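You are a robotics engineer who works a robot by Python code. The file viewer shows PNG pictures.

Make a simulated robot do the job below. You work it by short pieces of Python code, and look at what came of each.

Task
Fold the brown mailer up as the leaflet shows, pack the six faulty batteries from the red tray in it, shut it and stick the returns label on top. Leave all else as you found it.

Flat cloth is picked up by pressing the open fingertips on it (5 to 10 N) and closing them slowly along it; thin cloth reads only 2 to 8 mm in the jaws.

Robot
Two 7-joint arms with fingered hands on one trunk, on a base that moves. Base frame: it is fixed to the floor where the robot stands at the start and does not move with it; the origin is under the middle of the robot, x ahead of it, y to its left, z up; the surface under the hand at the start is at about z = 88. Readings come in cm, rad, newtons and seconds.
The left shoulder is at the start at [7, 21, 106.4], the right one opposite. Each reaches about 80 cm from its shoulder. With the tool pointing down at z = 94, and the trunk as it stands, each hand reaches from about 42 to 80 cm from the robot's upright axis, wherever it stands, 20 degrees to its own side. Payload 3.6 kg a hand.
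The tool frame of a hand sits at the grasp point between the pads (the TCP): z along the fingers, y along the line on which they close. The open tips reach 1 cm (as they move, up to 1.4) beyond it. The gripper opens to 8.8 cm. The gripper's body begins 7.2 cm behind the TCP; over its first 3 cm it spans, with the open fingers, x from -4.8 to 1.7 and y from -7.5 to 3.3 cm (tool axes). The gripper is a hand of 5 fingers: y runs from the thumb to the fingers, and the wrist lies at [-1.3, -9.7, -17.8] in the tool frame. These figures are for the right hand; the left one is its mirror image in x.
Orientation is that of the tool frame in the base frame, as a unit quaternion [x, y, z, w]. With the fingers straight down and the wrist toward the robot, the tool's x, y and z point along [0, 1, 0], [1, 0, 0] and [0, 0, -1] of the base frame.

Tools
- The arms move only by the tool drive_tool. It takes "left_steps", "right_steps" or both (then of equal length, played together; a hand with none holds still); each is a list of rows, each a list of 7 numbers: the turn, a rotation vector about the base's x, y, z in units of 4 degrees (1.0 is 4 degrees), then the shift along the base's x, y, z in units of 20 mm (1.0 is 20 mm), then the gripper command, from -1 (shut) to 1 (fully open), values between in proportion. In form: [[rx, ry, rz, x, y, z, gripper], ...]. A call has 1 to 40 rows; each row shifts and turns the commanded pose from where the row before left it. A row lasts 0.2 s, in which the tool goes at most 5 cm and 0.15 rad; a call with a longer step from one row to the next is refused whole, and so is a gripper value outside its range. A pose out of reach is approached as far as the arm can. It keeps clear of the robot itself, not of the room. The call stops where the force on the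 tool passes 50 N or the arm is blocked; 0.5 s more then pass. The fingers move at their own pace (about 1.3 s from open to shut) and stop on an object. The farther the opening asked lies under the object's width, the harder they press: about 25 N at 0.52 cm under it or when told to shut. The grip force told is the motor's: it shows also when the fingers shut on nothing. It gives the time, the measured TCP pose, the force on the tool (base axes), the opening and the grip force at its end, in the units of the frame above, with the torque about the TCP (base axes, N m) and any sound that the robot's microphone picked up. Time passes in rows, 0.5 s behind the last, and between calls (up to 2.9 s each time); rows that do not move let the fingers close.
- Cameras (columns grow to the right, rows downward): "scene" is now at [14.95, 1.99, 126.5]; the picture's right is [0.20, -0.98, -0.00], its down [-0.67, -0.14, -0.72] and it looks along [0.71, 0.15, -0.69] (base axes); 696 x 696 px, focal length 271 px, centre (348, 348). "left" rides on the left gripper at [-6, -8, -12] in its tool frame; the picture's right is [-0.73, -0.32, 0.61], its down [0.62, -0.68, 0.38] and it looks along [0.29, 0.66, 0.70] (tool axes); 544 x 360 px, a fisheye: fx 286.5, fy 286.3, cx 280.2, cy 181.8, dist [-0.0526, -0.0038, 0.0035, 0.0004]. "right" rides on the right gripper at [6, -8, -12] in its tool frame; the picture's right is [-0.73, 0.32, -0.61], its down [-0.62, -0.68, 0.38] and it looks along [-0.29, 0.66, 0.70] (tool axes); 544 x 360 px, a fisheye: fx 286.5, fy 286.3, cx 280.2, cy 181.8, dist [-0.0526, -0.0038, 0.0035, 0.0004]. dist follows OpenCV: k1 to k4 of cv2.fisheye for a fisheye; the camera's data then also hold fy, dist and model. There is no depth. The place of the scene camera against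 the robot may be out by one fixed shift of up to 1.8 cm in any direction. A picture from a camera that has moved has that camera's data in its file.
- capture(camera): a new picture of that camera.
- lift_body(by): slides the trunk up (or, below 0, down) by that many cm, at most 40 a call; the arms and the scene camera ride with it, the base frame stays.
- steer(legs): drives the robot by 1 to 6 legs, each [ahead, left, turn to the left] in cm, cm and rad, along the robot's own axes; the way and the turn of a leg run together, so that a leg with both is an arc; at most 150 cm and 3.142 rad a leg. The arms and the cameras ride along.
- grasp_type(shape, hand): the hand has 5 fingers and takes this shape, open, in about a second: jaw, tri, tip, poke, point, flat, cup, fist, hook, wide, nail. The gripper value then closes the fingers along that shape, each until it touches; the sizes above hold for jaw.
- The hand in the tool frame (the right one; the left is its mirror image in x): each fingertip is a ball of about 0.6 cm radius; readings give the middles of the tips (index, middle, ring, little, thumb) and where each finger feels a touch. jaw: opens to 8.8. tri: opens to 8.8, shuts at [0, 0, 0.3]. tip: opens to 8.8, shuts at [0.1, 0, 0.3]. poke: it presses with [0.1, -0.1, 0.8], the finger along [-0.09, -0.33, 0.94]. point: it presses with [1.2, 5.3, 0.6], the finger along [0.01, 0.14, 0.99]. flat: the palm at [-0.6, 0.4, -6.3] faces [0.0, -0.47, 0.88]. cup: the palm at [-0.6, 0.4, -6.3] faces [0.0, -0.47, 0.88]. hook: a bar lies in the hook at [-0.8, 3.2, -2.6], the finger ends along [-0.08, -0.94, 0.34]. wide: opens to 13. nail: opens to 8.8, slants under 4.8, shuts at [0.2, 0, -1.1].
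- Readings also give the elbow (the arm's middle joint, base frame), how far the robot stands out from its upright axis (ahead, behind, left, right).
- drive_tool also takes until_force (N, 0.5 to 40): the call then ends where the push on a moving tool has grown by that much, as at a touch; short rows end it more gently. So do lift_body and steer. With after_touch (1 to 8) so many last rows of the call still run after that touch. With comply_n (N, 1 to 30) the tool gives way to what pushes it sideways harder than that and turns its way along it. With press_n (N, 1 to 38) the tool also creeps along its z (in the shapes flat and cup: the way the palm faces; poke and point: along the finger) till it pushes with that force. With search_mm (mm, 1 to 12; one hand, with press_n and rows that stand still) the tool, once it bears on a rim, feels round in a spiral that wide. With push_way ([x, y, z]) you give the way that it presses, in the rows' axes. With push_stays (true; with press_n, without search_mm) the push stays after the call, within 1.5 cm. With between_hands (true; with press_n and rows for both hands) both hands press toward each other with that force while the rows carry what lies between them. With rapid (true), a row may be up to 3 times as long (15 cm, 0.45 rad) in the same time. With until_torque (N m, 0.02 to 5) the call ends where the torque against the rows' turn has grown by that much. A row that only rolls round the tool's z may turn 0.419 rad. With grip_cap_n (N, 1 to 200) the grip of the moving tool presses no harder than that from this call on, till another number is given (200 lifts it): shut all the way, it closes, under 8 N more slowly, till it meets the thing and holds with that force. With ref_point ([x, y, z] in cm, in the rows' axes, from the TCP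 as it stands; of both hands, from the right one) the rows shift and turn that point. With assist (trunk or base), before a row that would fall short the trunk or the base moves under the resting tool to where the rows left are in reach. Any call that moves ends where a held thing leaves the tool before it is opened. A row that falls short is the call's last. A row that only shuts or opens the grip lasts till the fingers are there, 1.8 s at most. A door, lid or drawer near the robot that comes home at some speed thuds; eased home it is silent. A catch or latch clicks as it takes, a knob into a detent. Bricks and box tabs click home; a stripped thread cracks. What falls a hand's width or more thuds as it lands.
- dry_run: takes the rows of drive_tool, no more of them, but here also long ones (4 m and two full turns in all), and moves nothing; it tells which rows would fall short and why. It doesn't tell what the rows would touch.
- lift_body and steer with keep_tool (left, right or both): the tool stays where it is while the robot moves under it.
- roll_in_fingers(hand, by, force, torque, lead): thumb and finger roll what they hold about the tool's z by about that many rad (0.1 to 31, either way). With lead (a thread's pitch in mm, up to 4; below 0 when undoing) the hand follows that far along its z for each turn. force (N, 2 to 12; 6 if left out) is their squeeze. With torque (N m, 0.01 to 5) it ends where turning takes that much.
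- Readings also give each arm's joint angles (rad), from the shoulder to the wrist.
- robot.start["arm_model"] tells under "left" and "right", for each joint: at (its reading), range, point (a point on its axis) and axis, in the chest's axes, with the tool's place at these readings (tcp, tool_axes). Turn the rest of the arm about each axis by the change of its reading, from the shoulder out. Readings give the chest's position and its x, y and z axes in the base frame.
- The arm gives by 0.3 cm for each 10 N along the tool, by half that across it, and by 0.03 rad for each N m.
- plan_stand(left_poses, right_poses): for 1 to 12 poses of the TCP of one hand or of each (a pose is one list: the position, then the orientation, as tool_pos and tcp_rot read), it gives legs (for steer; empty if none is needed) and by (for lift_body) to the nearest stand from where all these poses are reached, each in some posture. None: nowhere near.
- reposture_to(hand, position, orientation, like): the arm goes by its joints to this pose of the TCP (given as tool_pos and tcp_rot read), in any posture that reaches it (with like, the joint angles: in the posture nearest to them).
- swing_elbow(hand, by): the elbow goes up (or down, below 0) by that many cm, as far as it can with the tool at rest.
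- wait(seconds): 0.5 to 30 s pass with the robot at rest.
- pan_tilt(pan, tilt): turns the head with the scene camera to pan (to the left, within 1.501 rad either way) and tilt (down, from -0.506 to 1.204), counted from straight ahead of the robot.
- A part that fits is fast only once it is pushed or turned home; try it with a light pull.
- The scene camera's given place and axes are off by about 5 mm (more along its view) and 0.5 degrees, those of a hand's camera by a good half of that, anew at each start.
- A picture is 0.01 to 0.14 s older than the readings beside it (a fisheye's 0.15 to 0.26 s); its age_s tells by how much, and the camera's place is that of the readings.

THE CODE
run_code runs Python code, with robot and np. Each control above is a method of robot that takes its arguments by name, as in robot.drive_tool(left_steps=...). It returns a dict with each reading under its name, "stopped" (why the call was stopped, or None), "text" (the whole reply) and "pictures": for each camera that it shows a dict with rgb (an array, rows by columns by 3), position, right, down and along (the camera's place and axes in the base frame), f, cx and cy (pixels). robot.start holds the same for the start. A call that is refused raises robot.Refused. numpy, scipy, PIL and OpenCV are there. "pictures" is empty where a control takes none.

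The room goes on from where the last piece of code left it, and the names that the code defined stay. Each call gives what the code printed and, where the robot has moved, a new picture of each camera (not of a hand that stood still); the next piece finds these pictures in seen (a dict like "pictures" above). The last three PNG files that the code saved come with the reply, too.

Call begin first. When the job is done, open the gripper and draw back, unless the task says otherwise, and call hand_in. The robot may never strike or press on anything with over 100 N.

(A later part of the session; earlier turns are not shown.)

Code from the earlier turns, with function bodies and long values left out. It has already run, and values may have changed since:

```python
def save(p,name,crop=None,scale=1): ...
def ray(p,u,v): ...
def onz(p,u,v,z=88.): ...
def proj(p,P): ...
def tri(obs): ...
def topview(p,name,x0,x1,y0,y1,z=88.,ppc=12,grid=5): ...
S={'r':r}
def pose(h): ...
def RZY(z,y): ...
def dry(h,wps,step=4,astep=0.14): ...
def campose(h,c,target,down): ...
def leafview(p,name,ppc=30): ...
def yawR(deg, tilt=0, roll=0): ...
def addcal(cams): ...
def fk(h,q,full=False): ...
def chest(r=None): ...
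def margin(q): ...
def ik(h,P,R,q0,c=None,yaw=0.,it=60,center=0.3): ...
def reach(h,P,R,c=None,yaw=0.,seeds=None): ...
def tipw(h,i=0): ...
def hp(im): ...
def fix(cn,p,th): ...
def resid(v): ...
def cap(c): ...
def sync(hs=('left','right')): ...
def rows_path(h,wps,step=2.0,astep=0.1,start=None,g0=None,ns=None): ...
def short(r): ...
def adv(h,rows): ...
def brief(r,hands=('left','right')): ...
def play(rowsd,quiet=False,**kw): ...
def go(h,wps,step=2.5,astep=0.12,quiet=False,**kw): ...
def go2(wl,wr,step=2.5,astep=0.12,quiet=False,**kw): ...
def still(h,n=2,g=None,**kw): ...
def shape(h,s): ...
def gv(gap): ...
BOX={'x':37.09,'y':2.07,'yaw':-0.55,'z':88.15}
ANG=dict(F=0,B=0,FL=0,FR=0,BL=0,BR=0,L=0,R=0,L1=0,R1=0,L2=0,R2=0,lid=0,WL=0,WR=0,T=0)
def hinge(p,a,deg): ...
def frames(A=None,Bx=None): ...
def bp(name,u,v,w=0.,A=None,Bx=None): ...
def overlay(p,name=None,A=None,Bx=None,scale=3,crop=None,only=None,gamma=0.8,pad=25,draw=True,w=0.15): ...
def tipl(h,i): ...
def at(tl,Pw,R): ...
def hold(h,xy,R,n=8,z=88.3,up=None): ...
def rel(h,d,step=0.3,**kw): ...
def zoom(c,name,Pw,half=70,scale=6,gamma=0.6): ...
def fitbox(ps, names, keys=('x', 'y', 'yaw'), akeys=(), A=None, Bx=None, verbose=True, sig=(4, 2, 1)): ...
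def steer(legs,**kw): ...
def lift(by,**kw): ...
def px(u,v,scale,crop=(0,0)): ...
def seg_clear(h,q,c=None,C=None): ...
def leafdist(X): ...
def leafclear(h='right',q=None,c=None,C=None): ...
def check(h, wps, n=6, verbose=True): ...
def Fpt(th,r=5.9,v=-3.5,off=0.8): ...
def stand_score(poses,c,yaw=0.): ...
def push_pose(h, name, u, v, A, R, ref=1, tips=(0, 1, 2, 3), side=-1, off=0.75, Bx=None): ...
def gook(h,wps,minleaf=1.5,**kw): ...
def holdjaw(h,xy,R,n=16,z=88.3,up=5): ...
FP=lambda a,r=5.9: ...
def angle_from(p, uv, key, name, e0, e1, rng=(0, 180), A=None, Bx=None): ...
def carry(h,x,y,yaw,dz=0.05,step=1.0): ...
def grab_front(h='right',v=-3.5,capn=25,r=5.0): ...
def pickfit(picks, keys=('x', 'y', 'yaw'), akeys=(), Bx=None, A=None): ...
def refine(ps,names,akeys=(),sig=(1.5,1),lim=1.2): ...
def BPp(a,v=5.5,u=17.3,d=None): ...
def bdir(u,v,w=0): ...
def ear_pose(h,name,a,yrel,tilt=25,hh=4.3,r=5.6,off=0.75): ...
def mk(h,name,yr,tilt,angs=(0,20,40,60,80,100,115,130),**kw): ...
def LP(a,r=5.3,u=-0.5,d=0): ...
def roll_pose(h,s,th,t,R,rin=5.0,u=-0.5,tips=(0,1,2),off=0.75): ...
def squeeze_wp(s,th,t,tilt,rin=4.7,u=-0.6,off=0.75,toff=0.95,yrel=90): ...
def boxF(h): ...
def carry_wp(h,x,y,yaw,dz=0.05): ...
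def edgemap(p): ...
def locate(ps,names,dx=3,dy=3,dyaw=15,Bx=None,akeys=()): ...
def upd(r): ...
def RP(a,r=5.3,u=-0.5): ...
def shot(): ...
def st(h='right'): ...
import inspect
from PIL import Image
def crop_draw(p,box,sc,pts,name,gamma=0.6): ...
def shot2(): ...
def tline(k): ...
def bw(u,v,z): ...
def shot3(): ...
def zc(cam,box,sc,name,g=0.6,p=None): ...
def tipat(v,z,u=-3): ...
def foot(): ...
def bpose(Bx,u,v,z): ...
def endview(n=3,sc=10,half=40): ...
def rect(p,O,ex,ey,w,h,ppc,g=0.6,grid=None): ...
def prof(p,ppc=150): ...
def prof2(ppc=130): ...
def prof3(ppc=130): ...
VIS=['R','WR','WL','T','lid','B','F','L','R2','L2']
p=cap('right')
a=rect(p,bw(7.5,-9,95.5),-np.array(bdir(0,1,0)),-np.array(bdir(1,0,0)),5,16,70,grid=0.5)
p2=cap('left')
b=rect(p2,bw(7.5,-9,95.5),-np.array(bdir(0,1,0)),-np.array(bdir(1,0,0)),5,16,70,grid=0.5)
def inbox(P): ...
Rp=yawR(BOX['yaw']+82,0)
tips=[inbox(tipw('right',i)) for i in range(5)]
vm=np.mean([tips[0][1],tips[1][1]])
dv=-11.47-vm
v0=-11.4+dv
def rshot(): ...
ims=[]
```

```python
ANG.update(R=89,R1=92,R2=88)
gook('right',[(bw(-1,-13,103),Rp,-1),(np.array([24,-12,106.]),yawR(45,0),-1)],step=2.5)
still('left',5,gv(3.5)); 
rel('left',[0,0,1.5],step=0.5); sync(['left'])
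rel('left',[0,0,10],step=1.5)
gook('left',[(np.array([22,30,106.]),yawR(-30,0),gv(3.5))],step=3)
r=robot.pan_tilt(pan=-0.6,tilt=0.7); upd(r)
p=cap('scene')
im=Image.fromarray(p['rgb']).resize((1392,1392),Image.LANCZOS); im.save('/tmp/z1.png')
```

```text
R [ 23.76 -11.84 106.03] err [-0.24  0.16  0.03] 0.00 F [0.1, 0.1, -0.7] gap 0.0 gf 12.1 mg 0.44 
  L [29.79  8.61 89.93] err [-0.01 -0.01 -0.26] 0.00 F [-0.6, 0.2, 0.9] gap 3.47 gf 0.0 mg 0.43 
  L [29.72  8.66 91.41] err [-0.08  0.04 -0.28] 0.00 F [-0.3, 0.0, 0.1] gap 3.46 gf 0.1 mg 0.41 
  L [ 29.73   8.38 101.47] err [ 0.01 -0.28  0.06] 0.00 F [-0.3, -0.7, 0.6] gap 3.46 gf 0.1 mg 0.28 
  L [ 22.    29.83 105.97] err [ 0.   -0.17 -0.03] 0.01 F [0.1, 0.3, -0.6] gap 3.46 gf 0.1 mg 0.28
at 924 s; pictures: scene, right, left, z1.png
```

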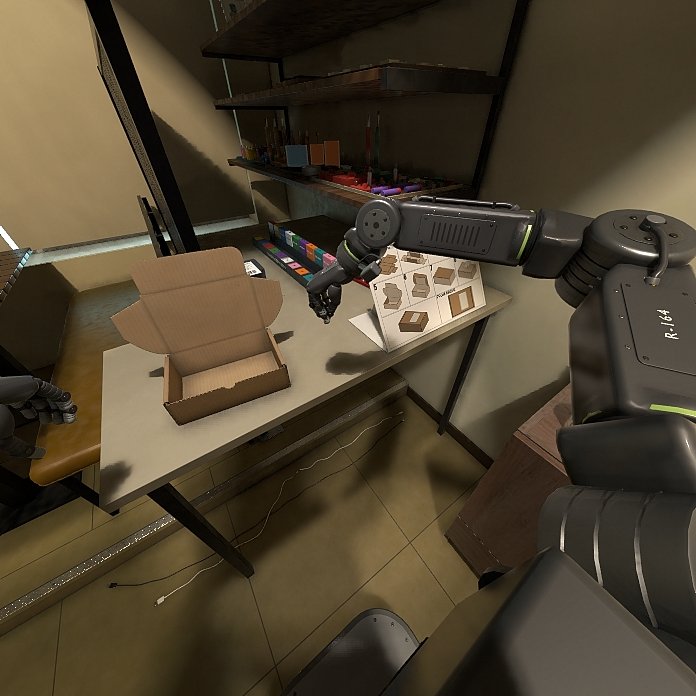

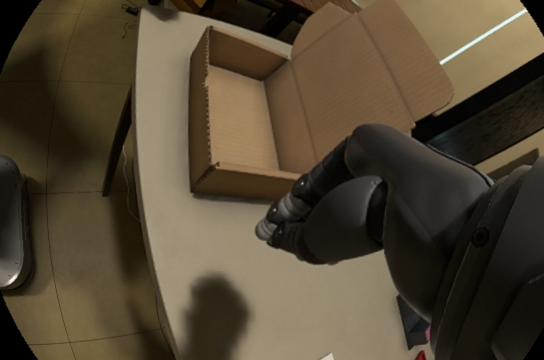

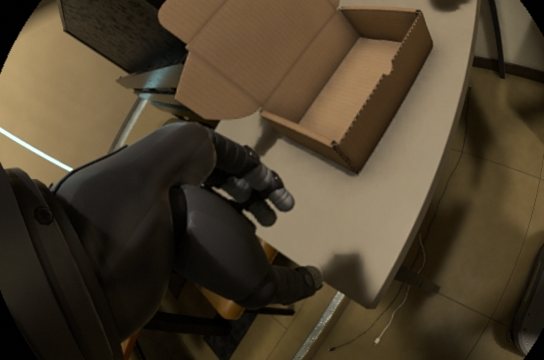

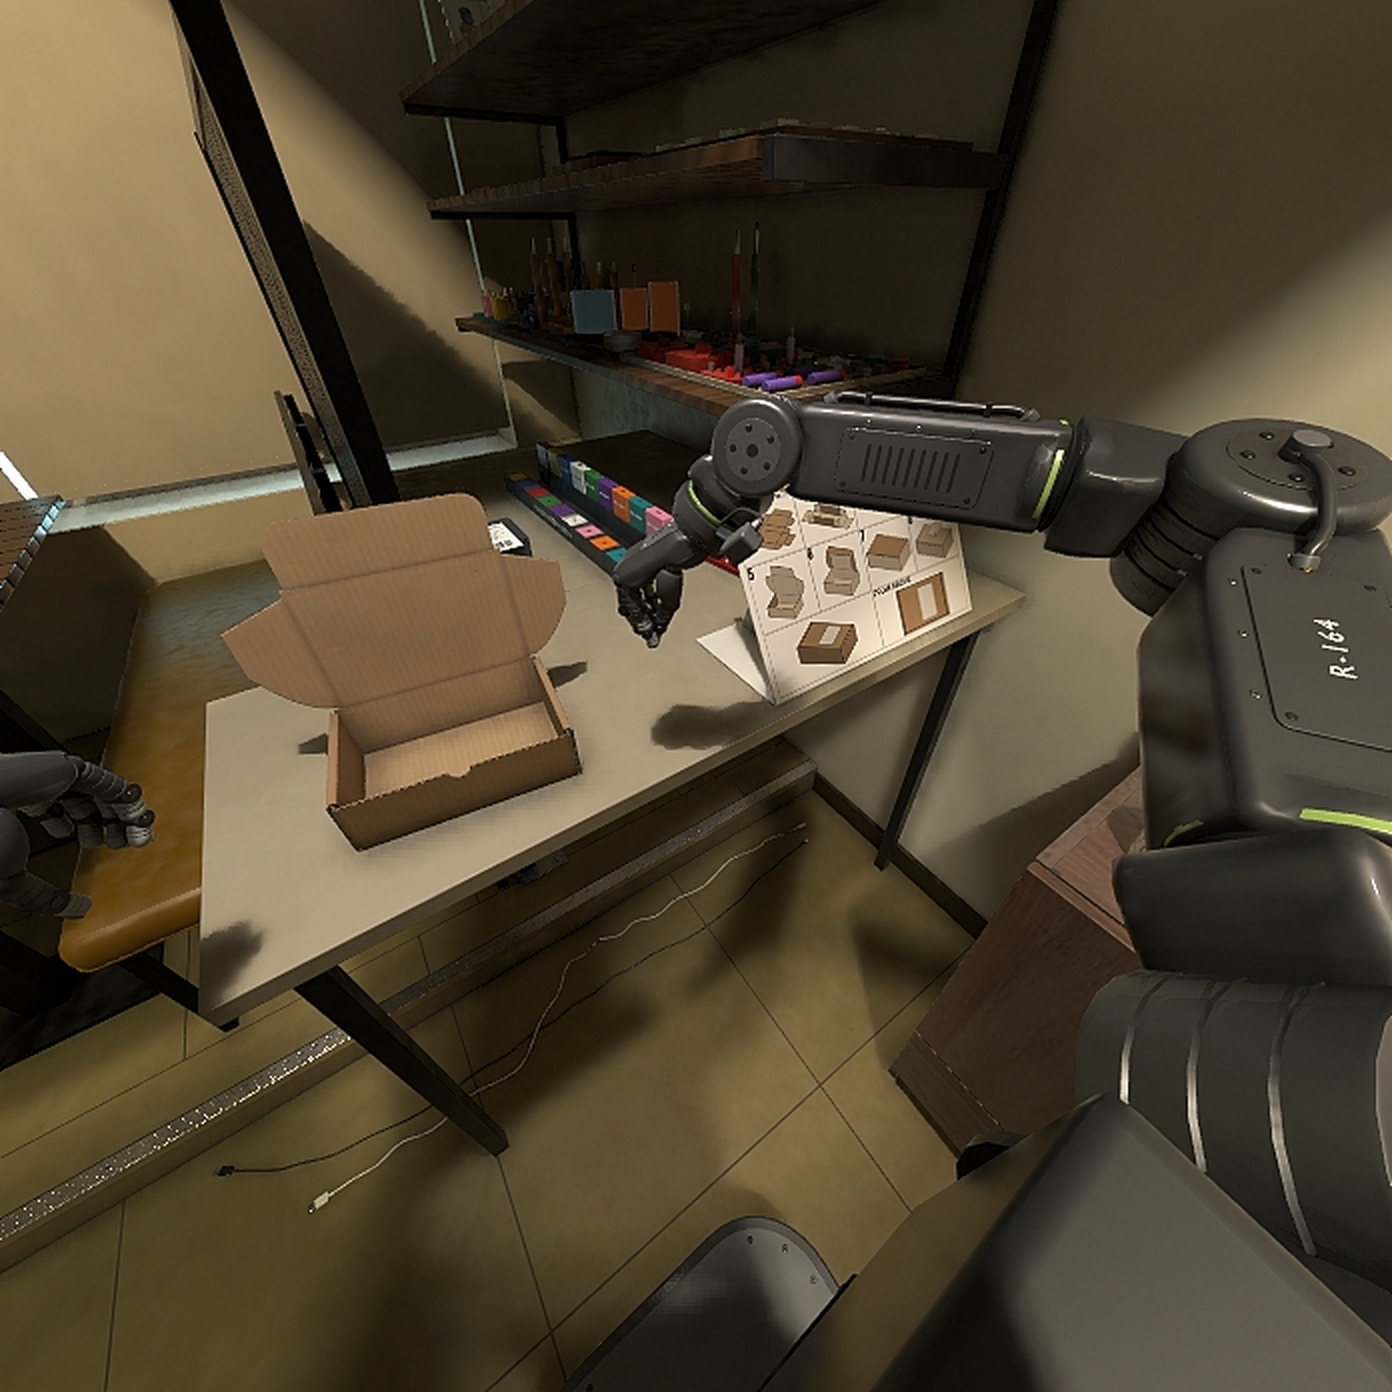

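```python
ps={c:cap(c) for c in ['scene','left','right']}
locate([ps['scene'],ps['right'],ps['left']],VIS,dx=1,dy=1,dyaw=3)
lift(15); sync(['left','right'])
print(tline('right_elbow'),tline('left_elbow'),pose('right')[0],pose('left')[0],tline('chest pos'))
gook('right',[(np.array([16,-16,121.]),yawR(10,10),-1)],step=3)
print(tline('right_elbow'))
steer([[20,-6,0]]); sync(['left','right'])
print(tline('right_elbow'),tline('left_elbow'),pose('right')[0],pose('left')[0],tline('chest pos'))
p=cap('scene')
im=Image.fromarray(p['rgb']).resize((1392,1392),Image.LANCZOS); im.save('/tmp/z1.png')
```

```text
grid (np.float32(1.6233406), {'x': 36.82, 'y': 7.59, 'yaw': -8.95})
fit {'x': 36.96, 'y': 7.57, 'yaw': -8.6} {} 2.67
lift None [-29.79, 14.08, 130.34]
right_elbow: [-8.38, -33.09, 137.66] left_elbow: [-3.9, 58.95, 134.56] [ 24.04 -11.95 120.88] [ 22.15  29.96 120.93] chest position: [-29.79, 14.08, 130.34]
  R [ 15.91 -15.93 121.15] err [-0.09  0.07  0.15] 0.01 F [0.1, 0.0, -0.6] gap 0.0 gf 11.8 mg 0.22 
right_elbow: [-19.3, -37.39, 131.91]
steer None [-10.0, 8.13, -0.002] [-10.16, 8.05, 130.43]
right_elbow: [0.35, -43.45, 131.7] left_elbow: [16.45, 52.87, 134.56] [ 35.5  -22.02 121.47] [ 41.87  23.78 121.3 ] chest position: [-10.16, 8.05, 130.43]
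at 933 s; pictures: scene, right, left, z1.png
```

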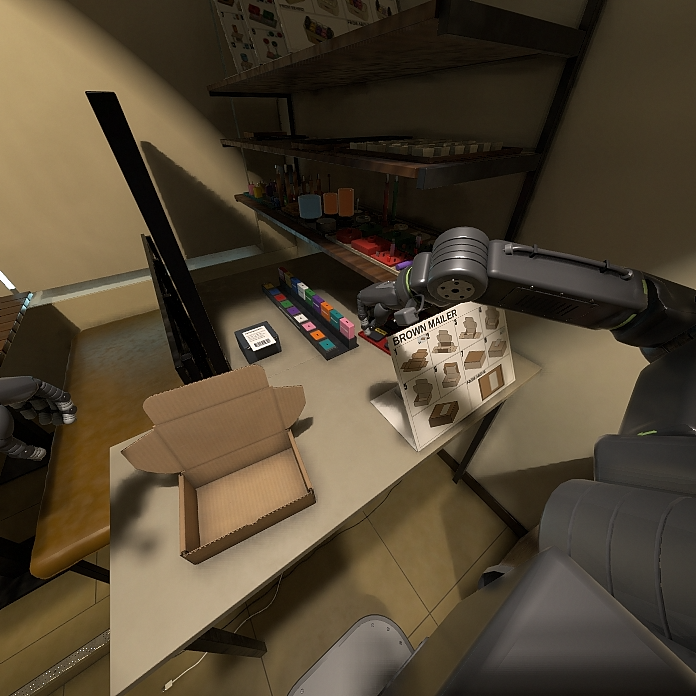

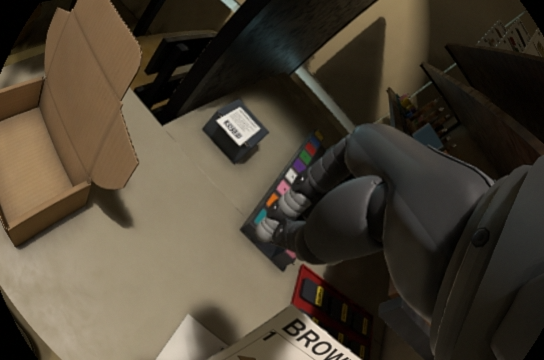

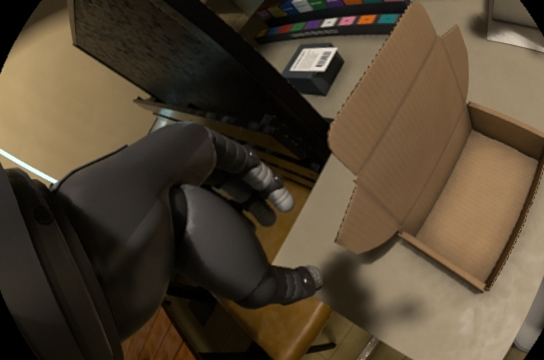

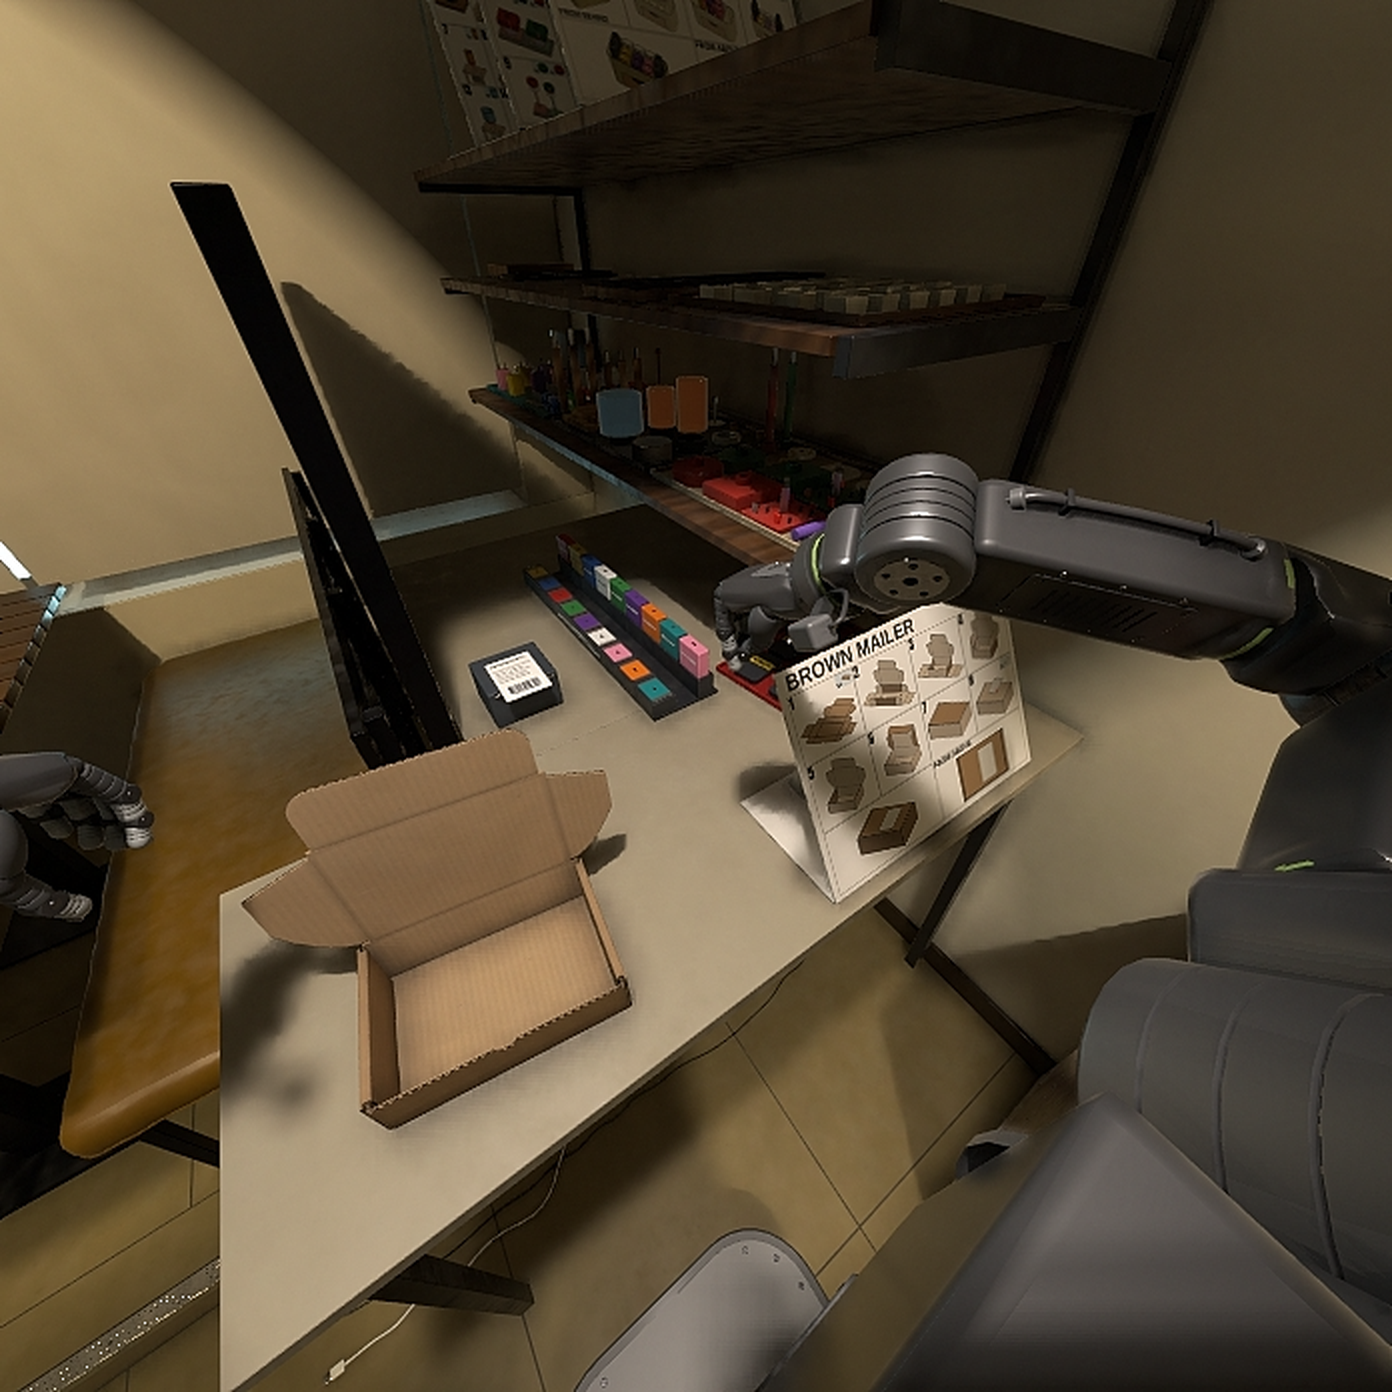

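```python
pS1=p; pR1=cap('right')
for P,R in [(np.array([54,-24,114.]),yawR(-50,15)),(np.array([54,-24,114.]),yawR(-65,20))]:
    check('right',[(P+[-6,2,6],yawR(-20,12)),(P,R)])
```

```text
right margin,leaf,err [(0.23, 10.0, 0.0), (0.06, 11.7, 0.0)] elbow [ 21.2  -29.78 138.1 ]
right margin,leaf,err [(0.23, 10.0, 0.0), (0.0, 11.7, 0.3)] elbow [ 23.64 -23.6  140.54]
at 933 s; pictures: none, as the robot has not moved
```

```python
for P,R in [(np.array([22,-34,122.]),yawR(-10,10)),(np.array([20,-40,120.]),yawR(-20,0)),(np.array([24,-42,124.]),yawR(-10,20)),(np.array([16,-48,120.]),yawR(-35,0))]:
    print(P); check('right',[(P,R)])
for P,R in [(np.array([50,-16,121.]),yawR(-55,15)),(np.array([52,-22,118.]),yawR(-55,25))]:
    print(P); check('left',[(np.array([45,5,122.]),yawR(-45,5)),(P,R)])
```

```text
[ 22. -34. 122.]
right margin,leaf,err [(0.03, 10.7, 0.0)] elbow [-15.04 -40.67 123.55]
[ 20. -40. 120.]
right margin,leaf,err [(0.0, 10.2, 0.1)] elbow [-16.34 -40.66 126.37]
[ 24. -42. 124.]
right margin,leaf,err [(0.17, 10.5, 0.0)] elbow [-15.72 -39.77 121.48]
[ 16. -48. 120.]
right margin,leaf,err [(0.0, 10.1, 0.1)] elbow [-19.62 -39.02 127.3 ]
[ 50. -16. 121.]
left margin,leaf,err [(0.32, 33.5, 0.0), (0.19, 17.7, 0.0)] elbow [ 25.77  19.67 133.27]
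[ 52. -22. 118.]
left margin,leaf,err [(0.32, 33.5, 0.0), (0.0, 15.9, 7.1)] elbow [ 23.65  14.41 129.72]
at 933 s; pictures: none, as the robot has not moved
```

```python
for P,R in [(np.array([26,-40,124.]),yawR(-10,45)),(np.array([24,-44,124.]),yawR(-20,45)),(np.array([26,-44,126.]),yawR(-15,60)),(np.array([20,-50,124.]),yawR(-30,50)),(np.array([12,-56,124.]),yawR(-50,50))]:
    print(P); check('right',[(P,R)])
```

```text
[ 26. -40. 124.]
right margin,leaf,err [(0.06, 10.5, 0.0)] elbow [-19.86 -35.63 117.54]
[ 24. -44. 124.]
right margin,leaf,err [(0.05, 10.5, 0.0)] elbow [-20.47 -34.52 116.48]
[ 26. -44. 126.]
right margin,leaf,err [(0.06, 10.7, 0.0)] elbow [-20.13 -33.84 115.1 ]
[ 20. -50. 124.]
right margin,leaf,err [(0.0, 10.6, 0.9)] elbow [-21.91 -32.04 114.81]
[ 12. -56. 124.]
right margin,leaf,err [(0.0, 11.1, 9.9)] elbow [-22.49 -32.08 115.56]
at 933 s; pictures: none, as the robot has not moved
```

```python
gook('right',[(np.array([28,-44,126.]),yawR(-10,20),-1)],step=3)
gook('left',[(np.array([45,5,123.]),yawR(-45,5),-1),(np.array([50,-16,121.]),yawR(-55,15),-1)],step=3)
ps={c:cap(c) for c in ['scene','left','right']}
pS2,pL2,pR2=ps['scene'],ps['left'],ps['right']
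zc('left',(0,0,544,360),3,'/tmp/z1.png',g=0.5,p=pL2)
zc('right',(0,0,544,360),3,'/tmp/z2.png',g=0.5,p=pR2)
zc('scene',(200,100,600,480),4,'/tmp/z3.png',g=0.5,p=pS2);
```

```text
R [ 28.25 -44.26 125.8 ] err [ 0.25 -0.26 -0.2 ] 0.00 F [0.4, -0.6, 0.2] gap 0.0 gf 12.4 mg 0.21 
  L [ 50.23 -16.16 120.85] err [ 0.23 -0.16 -0.15] 0.01 F [0.4, 0.6, -0.2] gap 0.0 gf 20.7 mg 0.21
at 939 s; pictures: scene, right, left, z1.png, z2.png, z3.png
```

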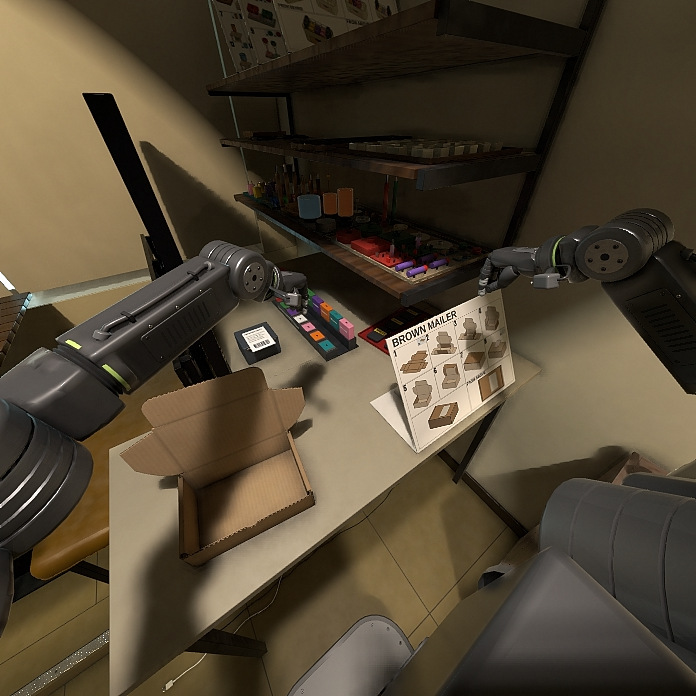

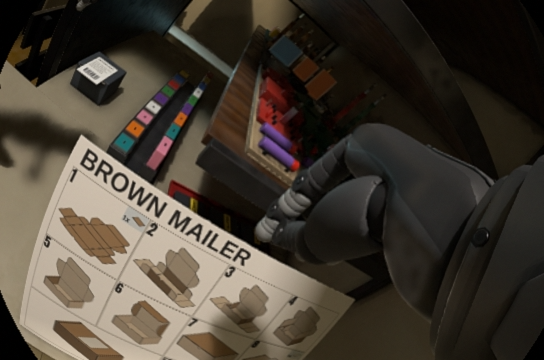

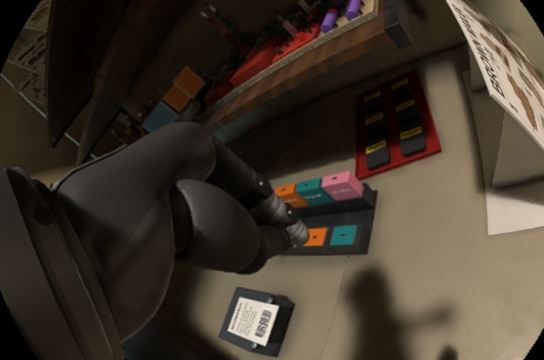

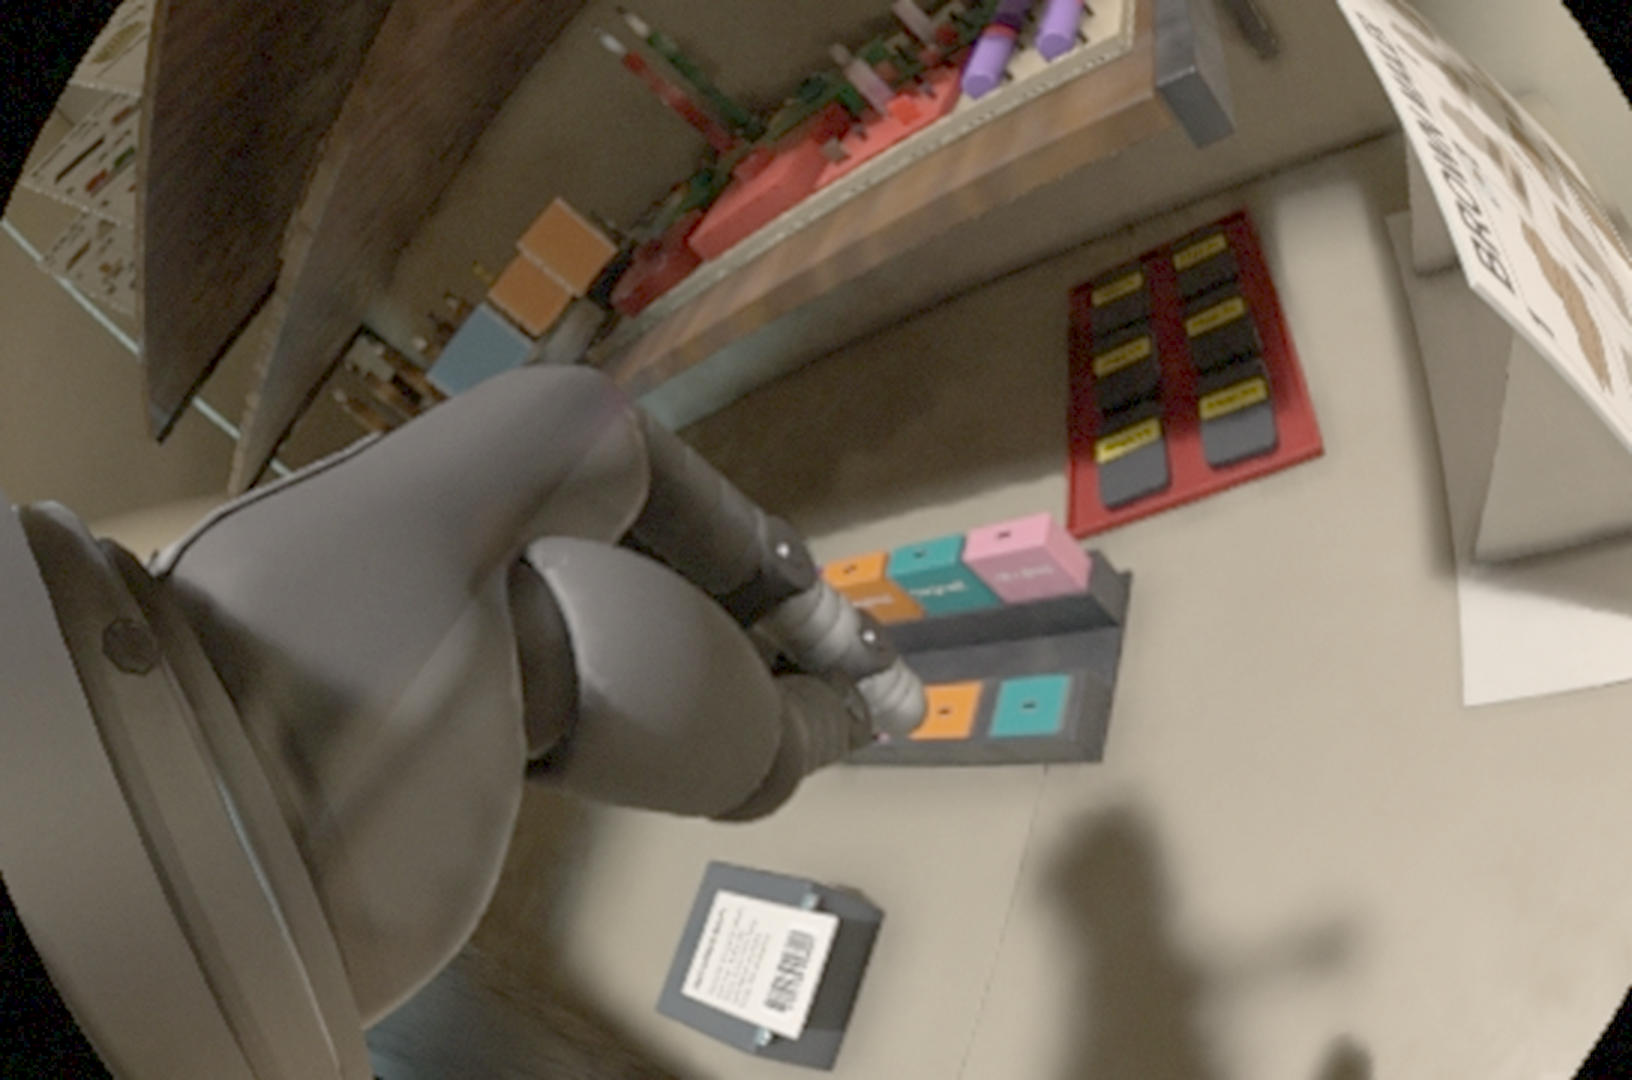

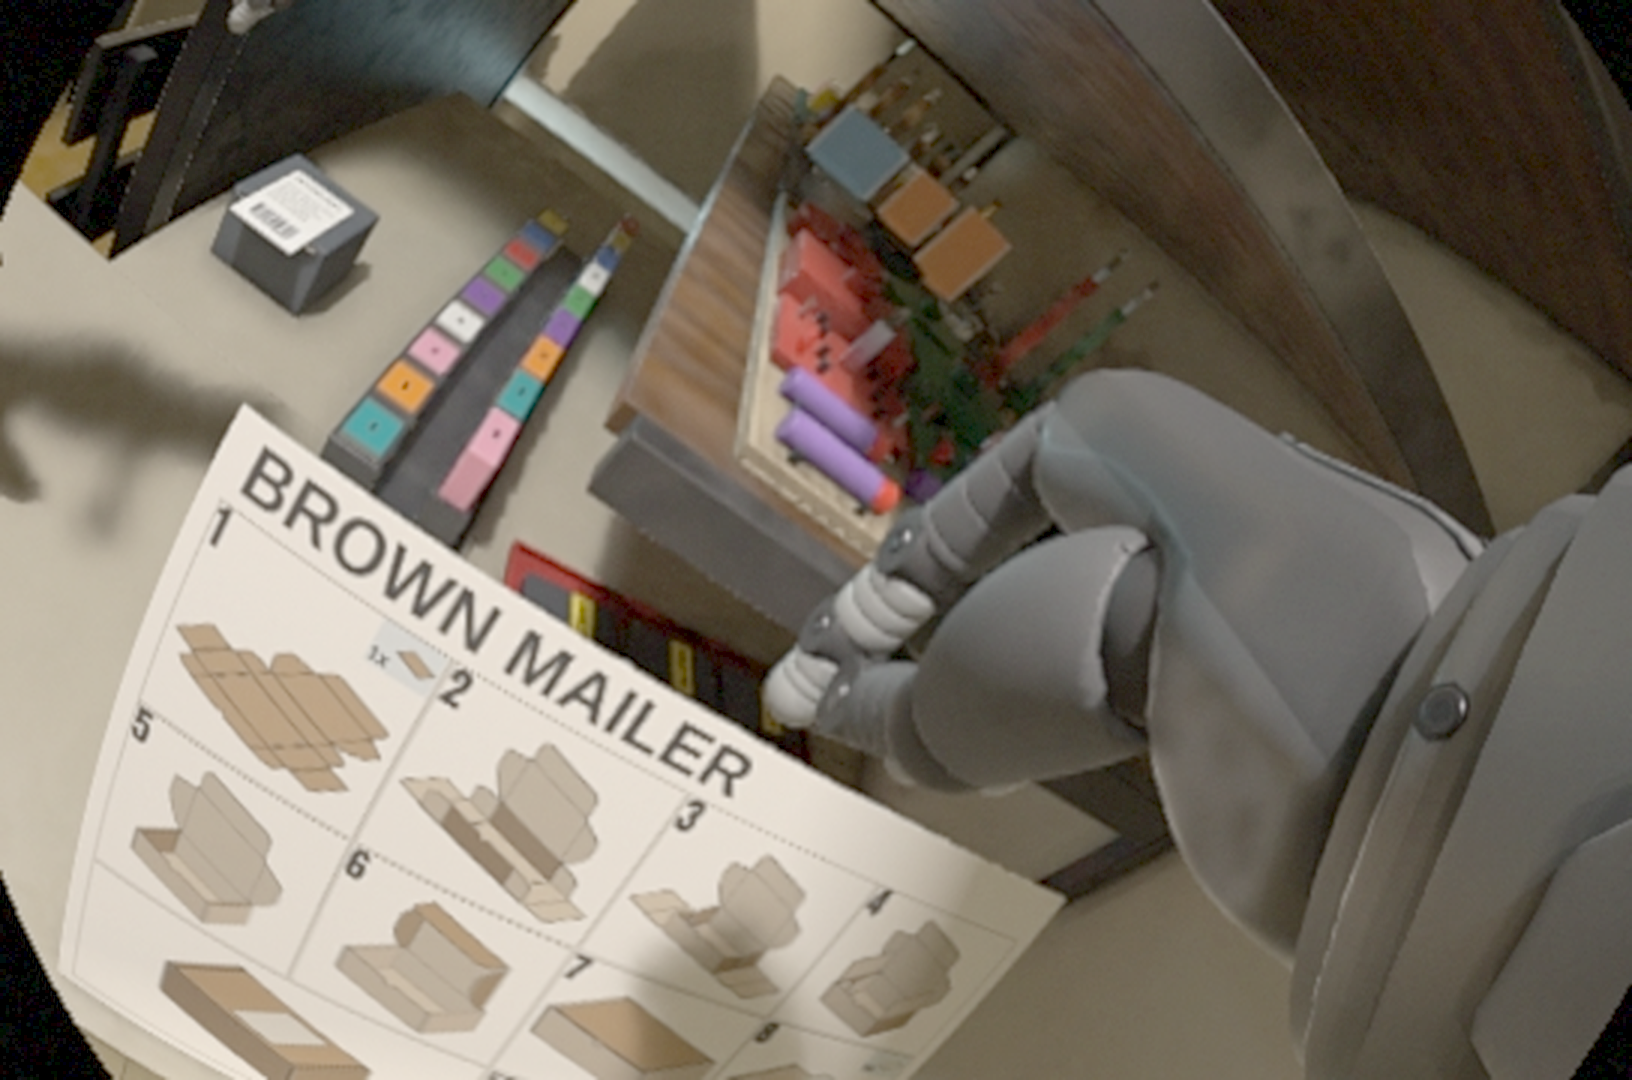

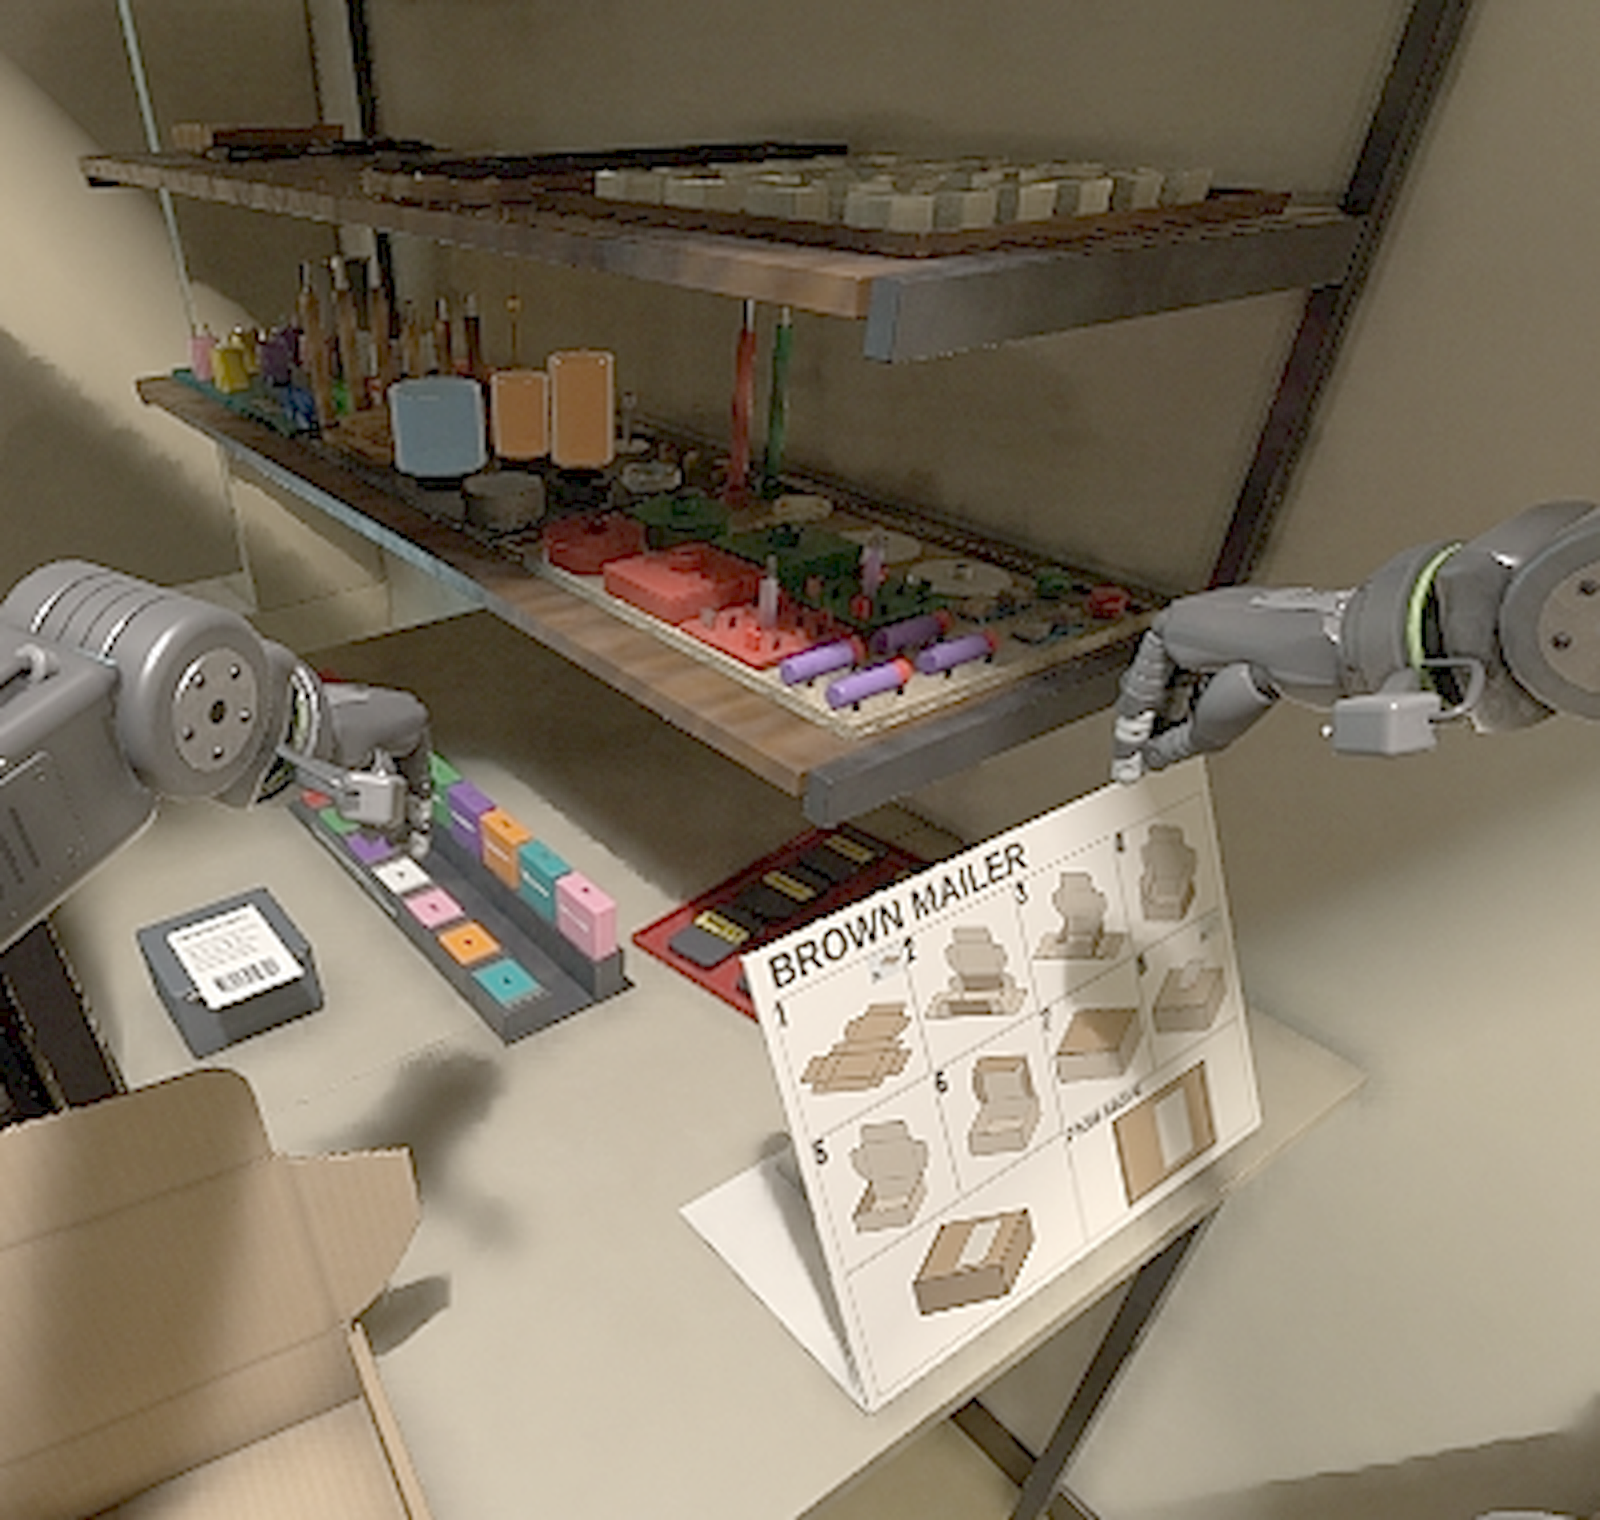

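```python
L=lambda x,y:(pL2,(x+.5)/3-.5,(y+.5)/3-.5)
Rc=lambda x,y:(pR2,(x+.5)/3-.5,(y+.5)/3-.5)
Sc=lambda x,y:(pS2,200+(x+.5)/4-.5,100+(y+.5)/4-.5)
print('bracket near bottom',tri([L(1235,130),Rc(590,490),Sc(833,828)]))
print('bracket near top',tri([L(1196,68),Rc(632,432),Sc(833,795)]))
print('bracket far bottom',tri([L(1200,147),Sc(806,815)]))
print('shelf far corner top',tri([Rc(778,78),Sc(138,380)]))
print('leaflet top left',tri([L(1470,285),Rc(245,405),Sc(742,953)]))
print('pink top near corner',tri([L(1050,515),Rc(482,462),Sc(605,915)]))
print('tray corner',tri([L(1075,538),Rc(517,543),Sc(632,938)]))
for n,(x,y) in dict(A=(1075,538),B=(1323,453),C=(1245,210),D=(1070,290),rack1=(1131,572),rack2=(1103,762),wall1=(1400,130),wall2=(700,425)).items():
    print(n,onz(*L(x,y),88.6 if len(n)==1 else 88))
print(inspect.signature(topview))
a=rect(pL2,[85,-25,89],[0,-1,0],[-1,0,0],65,50,22,g=0.5,grid=5)
Image.fromarray(a).save('/tmp/z1.png')
```

```text
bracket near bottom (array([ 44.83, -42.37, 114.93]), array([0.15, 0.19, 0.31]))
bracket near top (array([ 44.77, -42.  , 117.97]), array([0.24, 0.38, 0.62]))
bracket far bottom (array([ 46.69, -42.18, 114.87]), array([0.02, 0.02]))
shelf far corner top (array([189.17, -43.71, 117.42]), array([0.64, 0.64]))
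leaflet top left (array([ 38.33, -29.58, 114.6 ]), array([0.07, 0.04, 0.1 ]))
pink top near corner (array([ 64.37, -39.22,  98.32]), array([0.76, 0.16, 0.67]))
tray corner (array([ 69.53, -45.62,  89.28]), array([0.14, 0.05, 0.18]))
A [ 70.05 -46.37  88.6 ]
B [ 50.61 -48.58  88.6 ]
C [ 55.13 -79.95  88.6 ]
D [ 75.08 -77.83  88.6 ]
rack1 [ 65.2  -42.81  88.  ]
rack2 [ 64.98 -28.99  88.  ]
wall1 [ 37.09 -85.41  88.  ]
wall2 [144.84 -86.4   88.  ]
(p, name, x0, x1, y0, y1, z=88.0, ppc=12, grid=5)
at 939 s; pictures: z1.png
```

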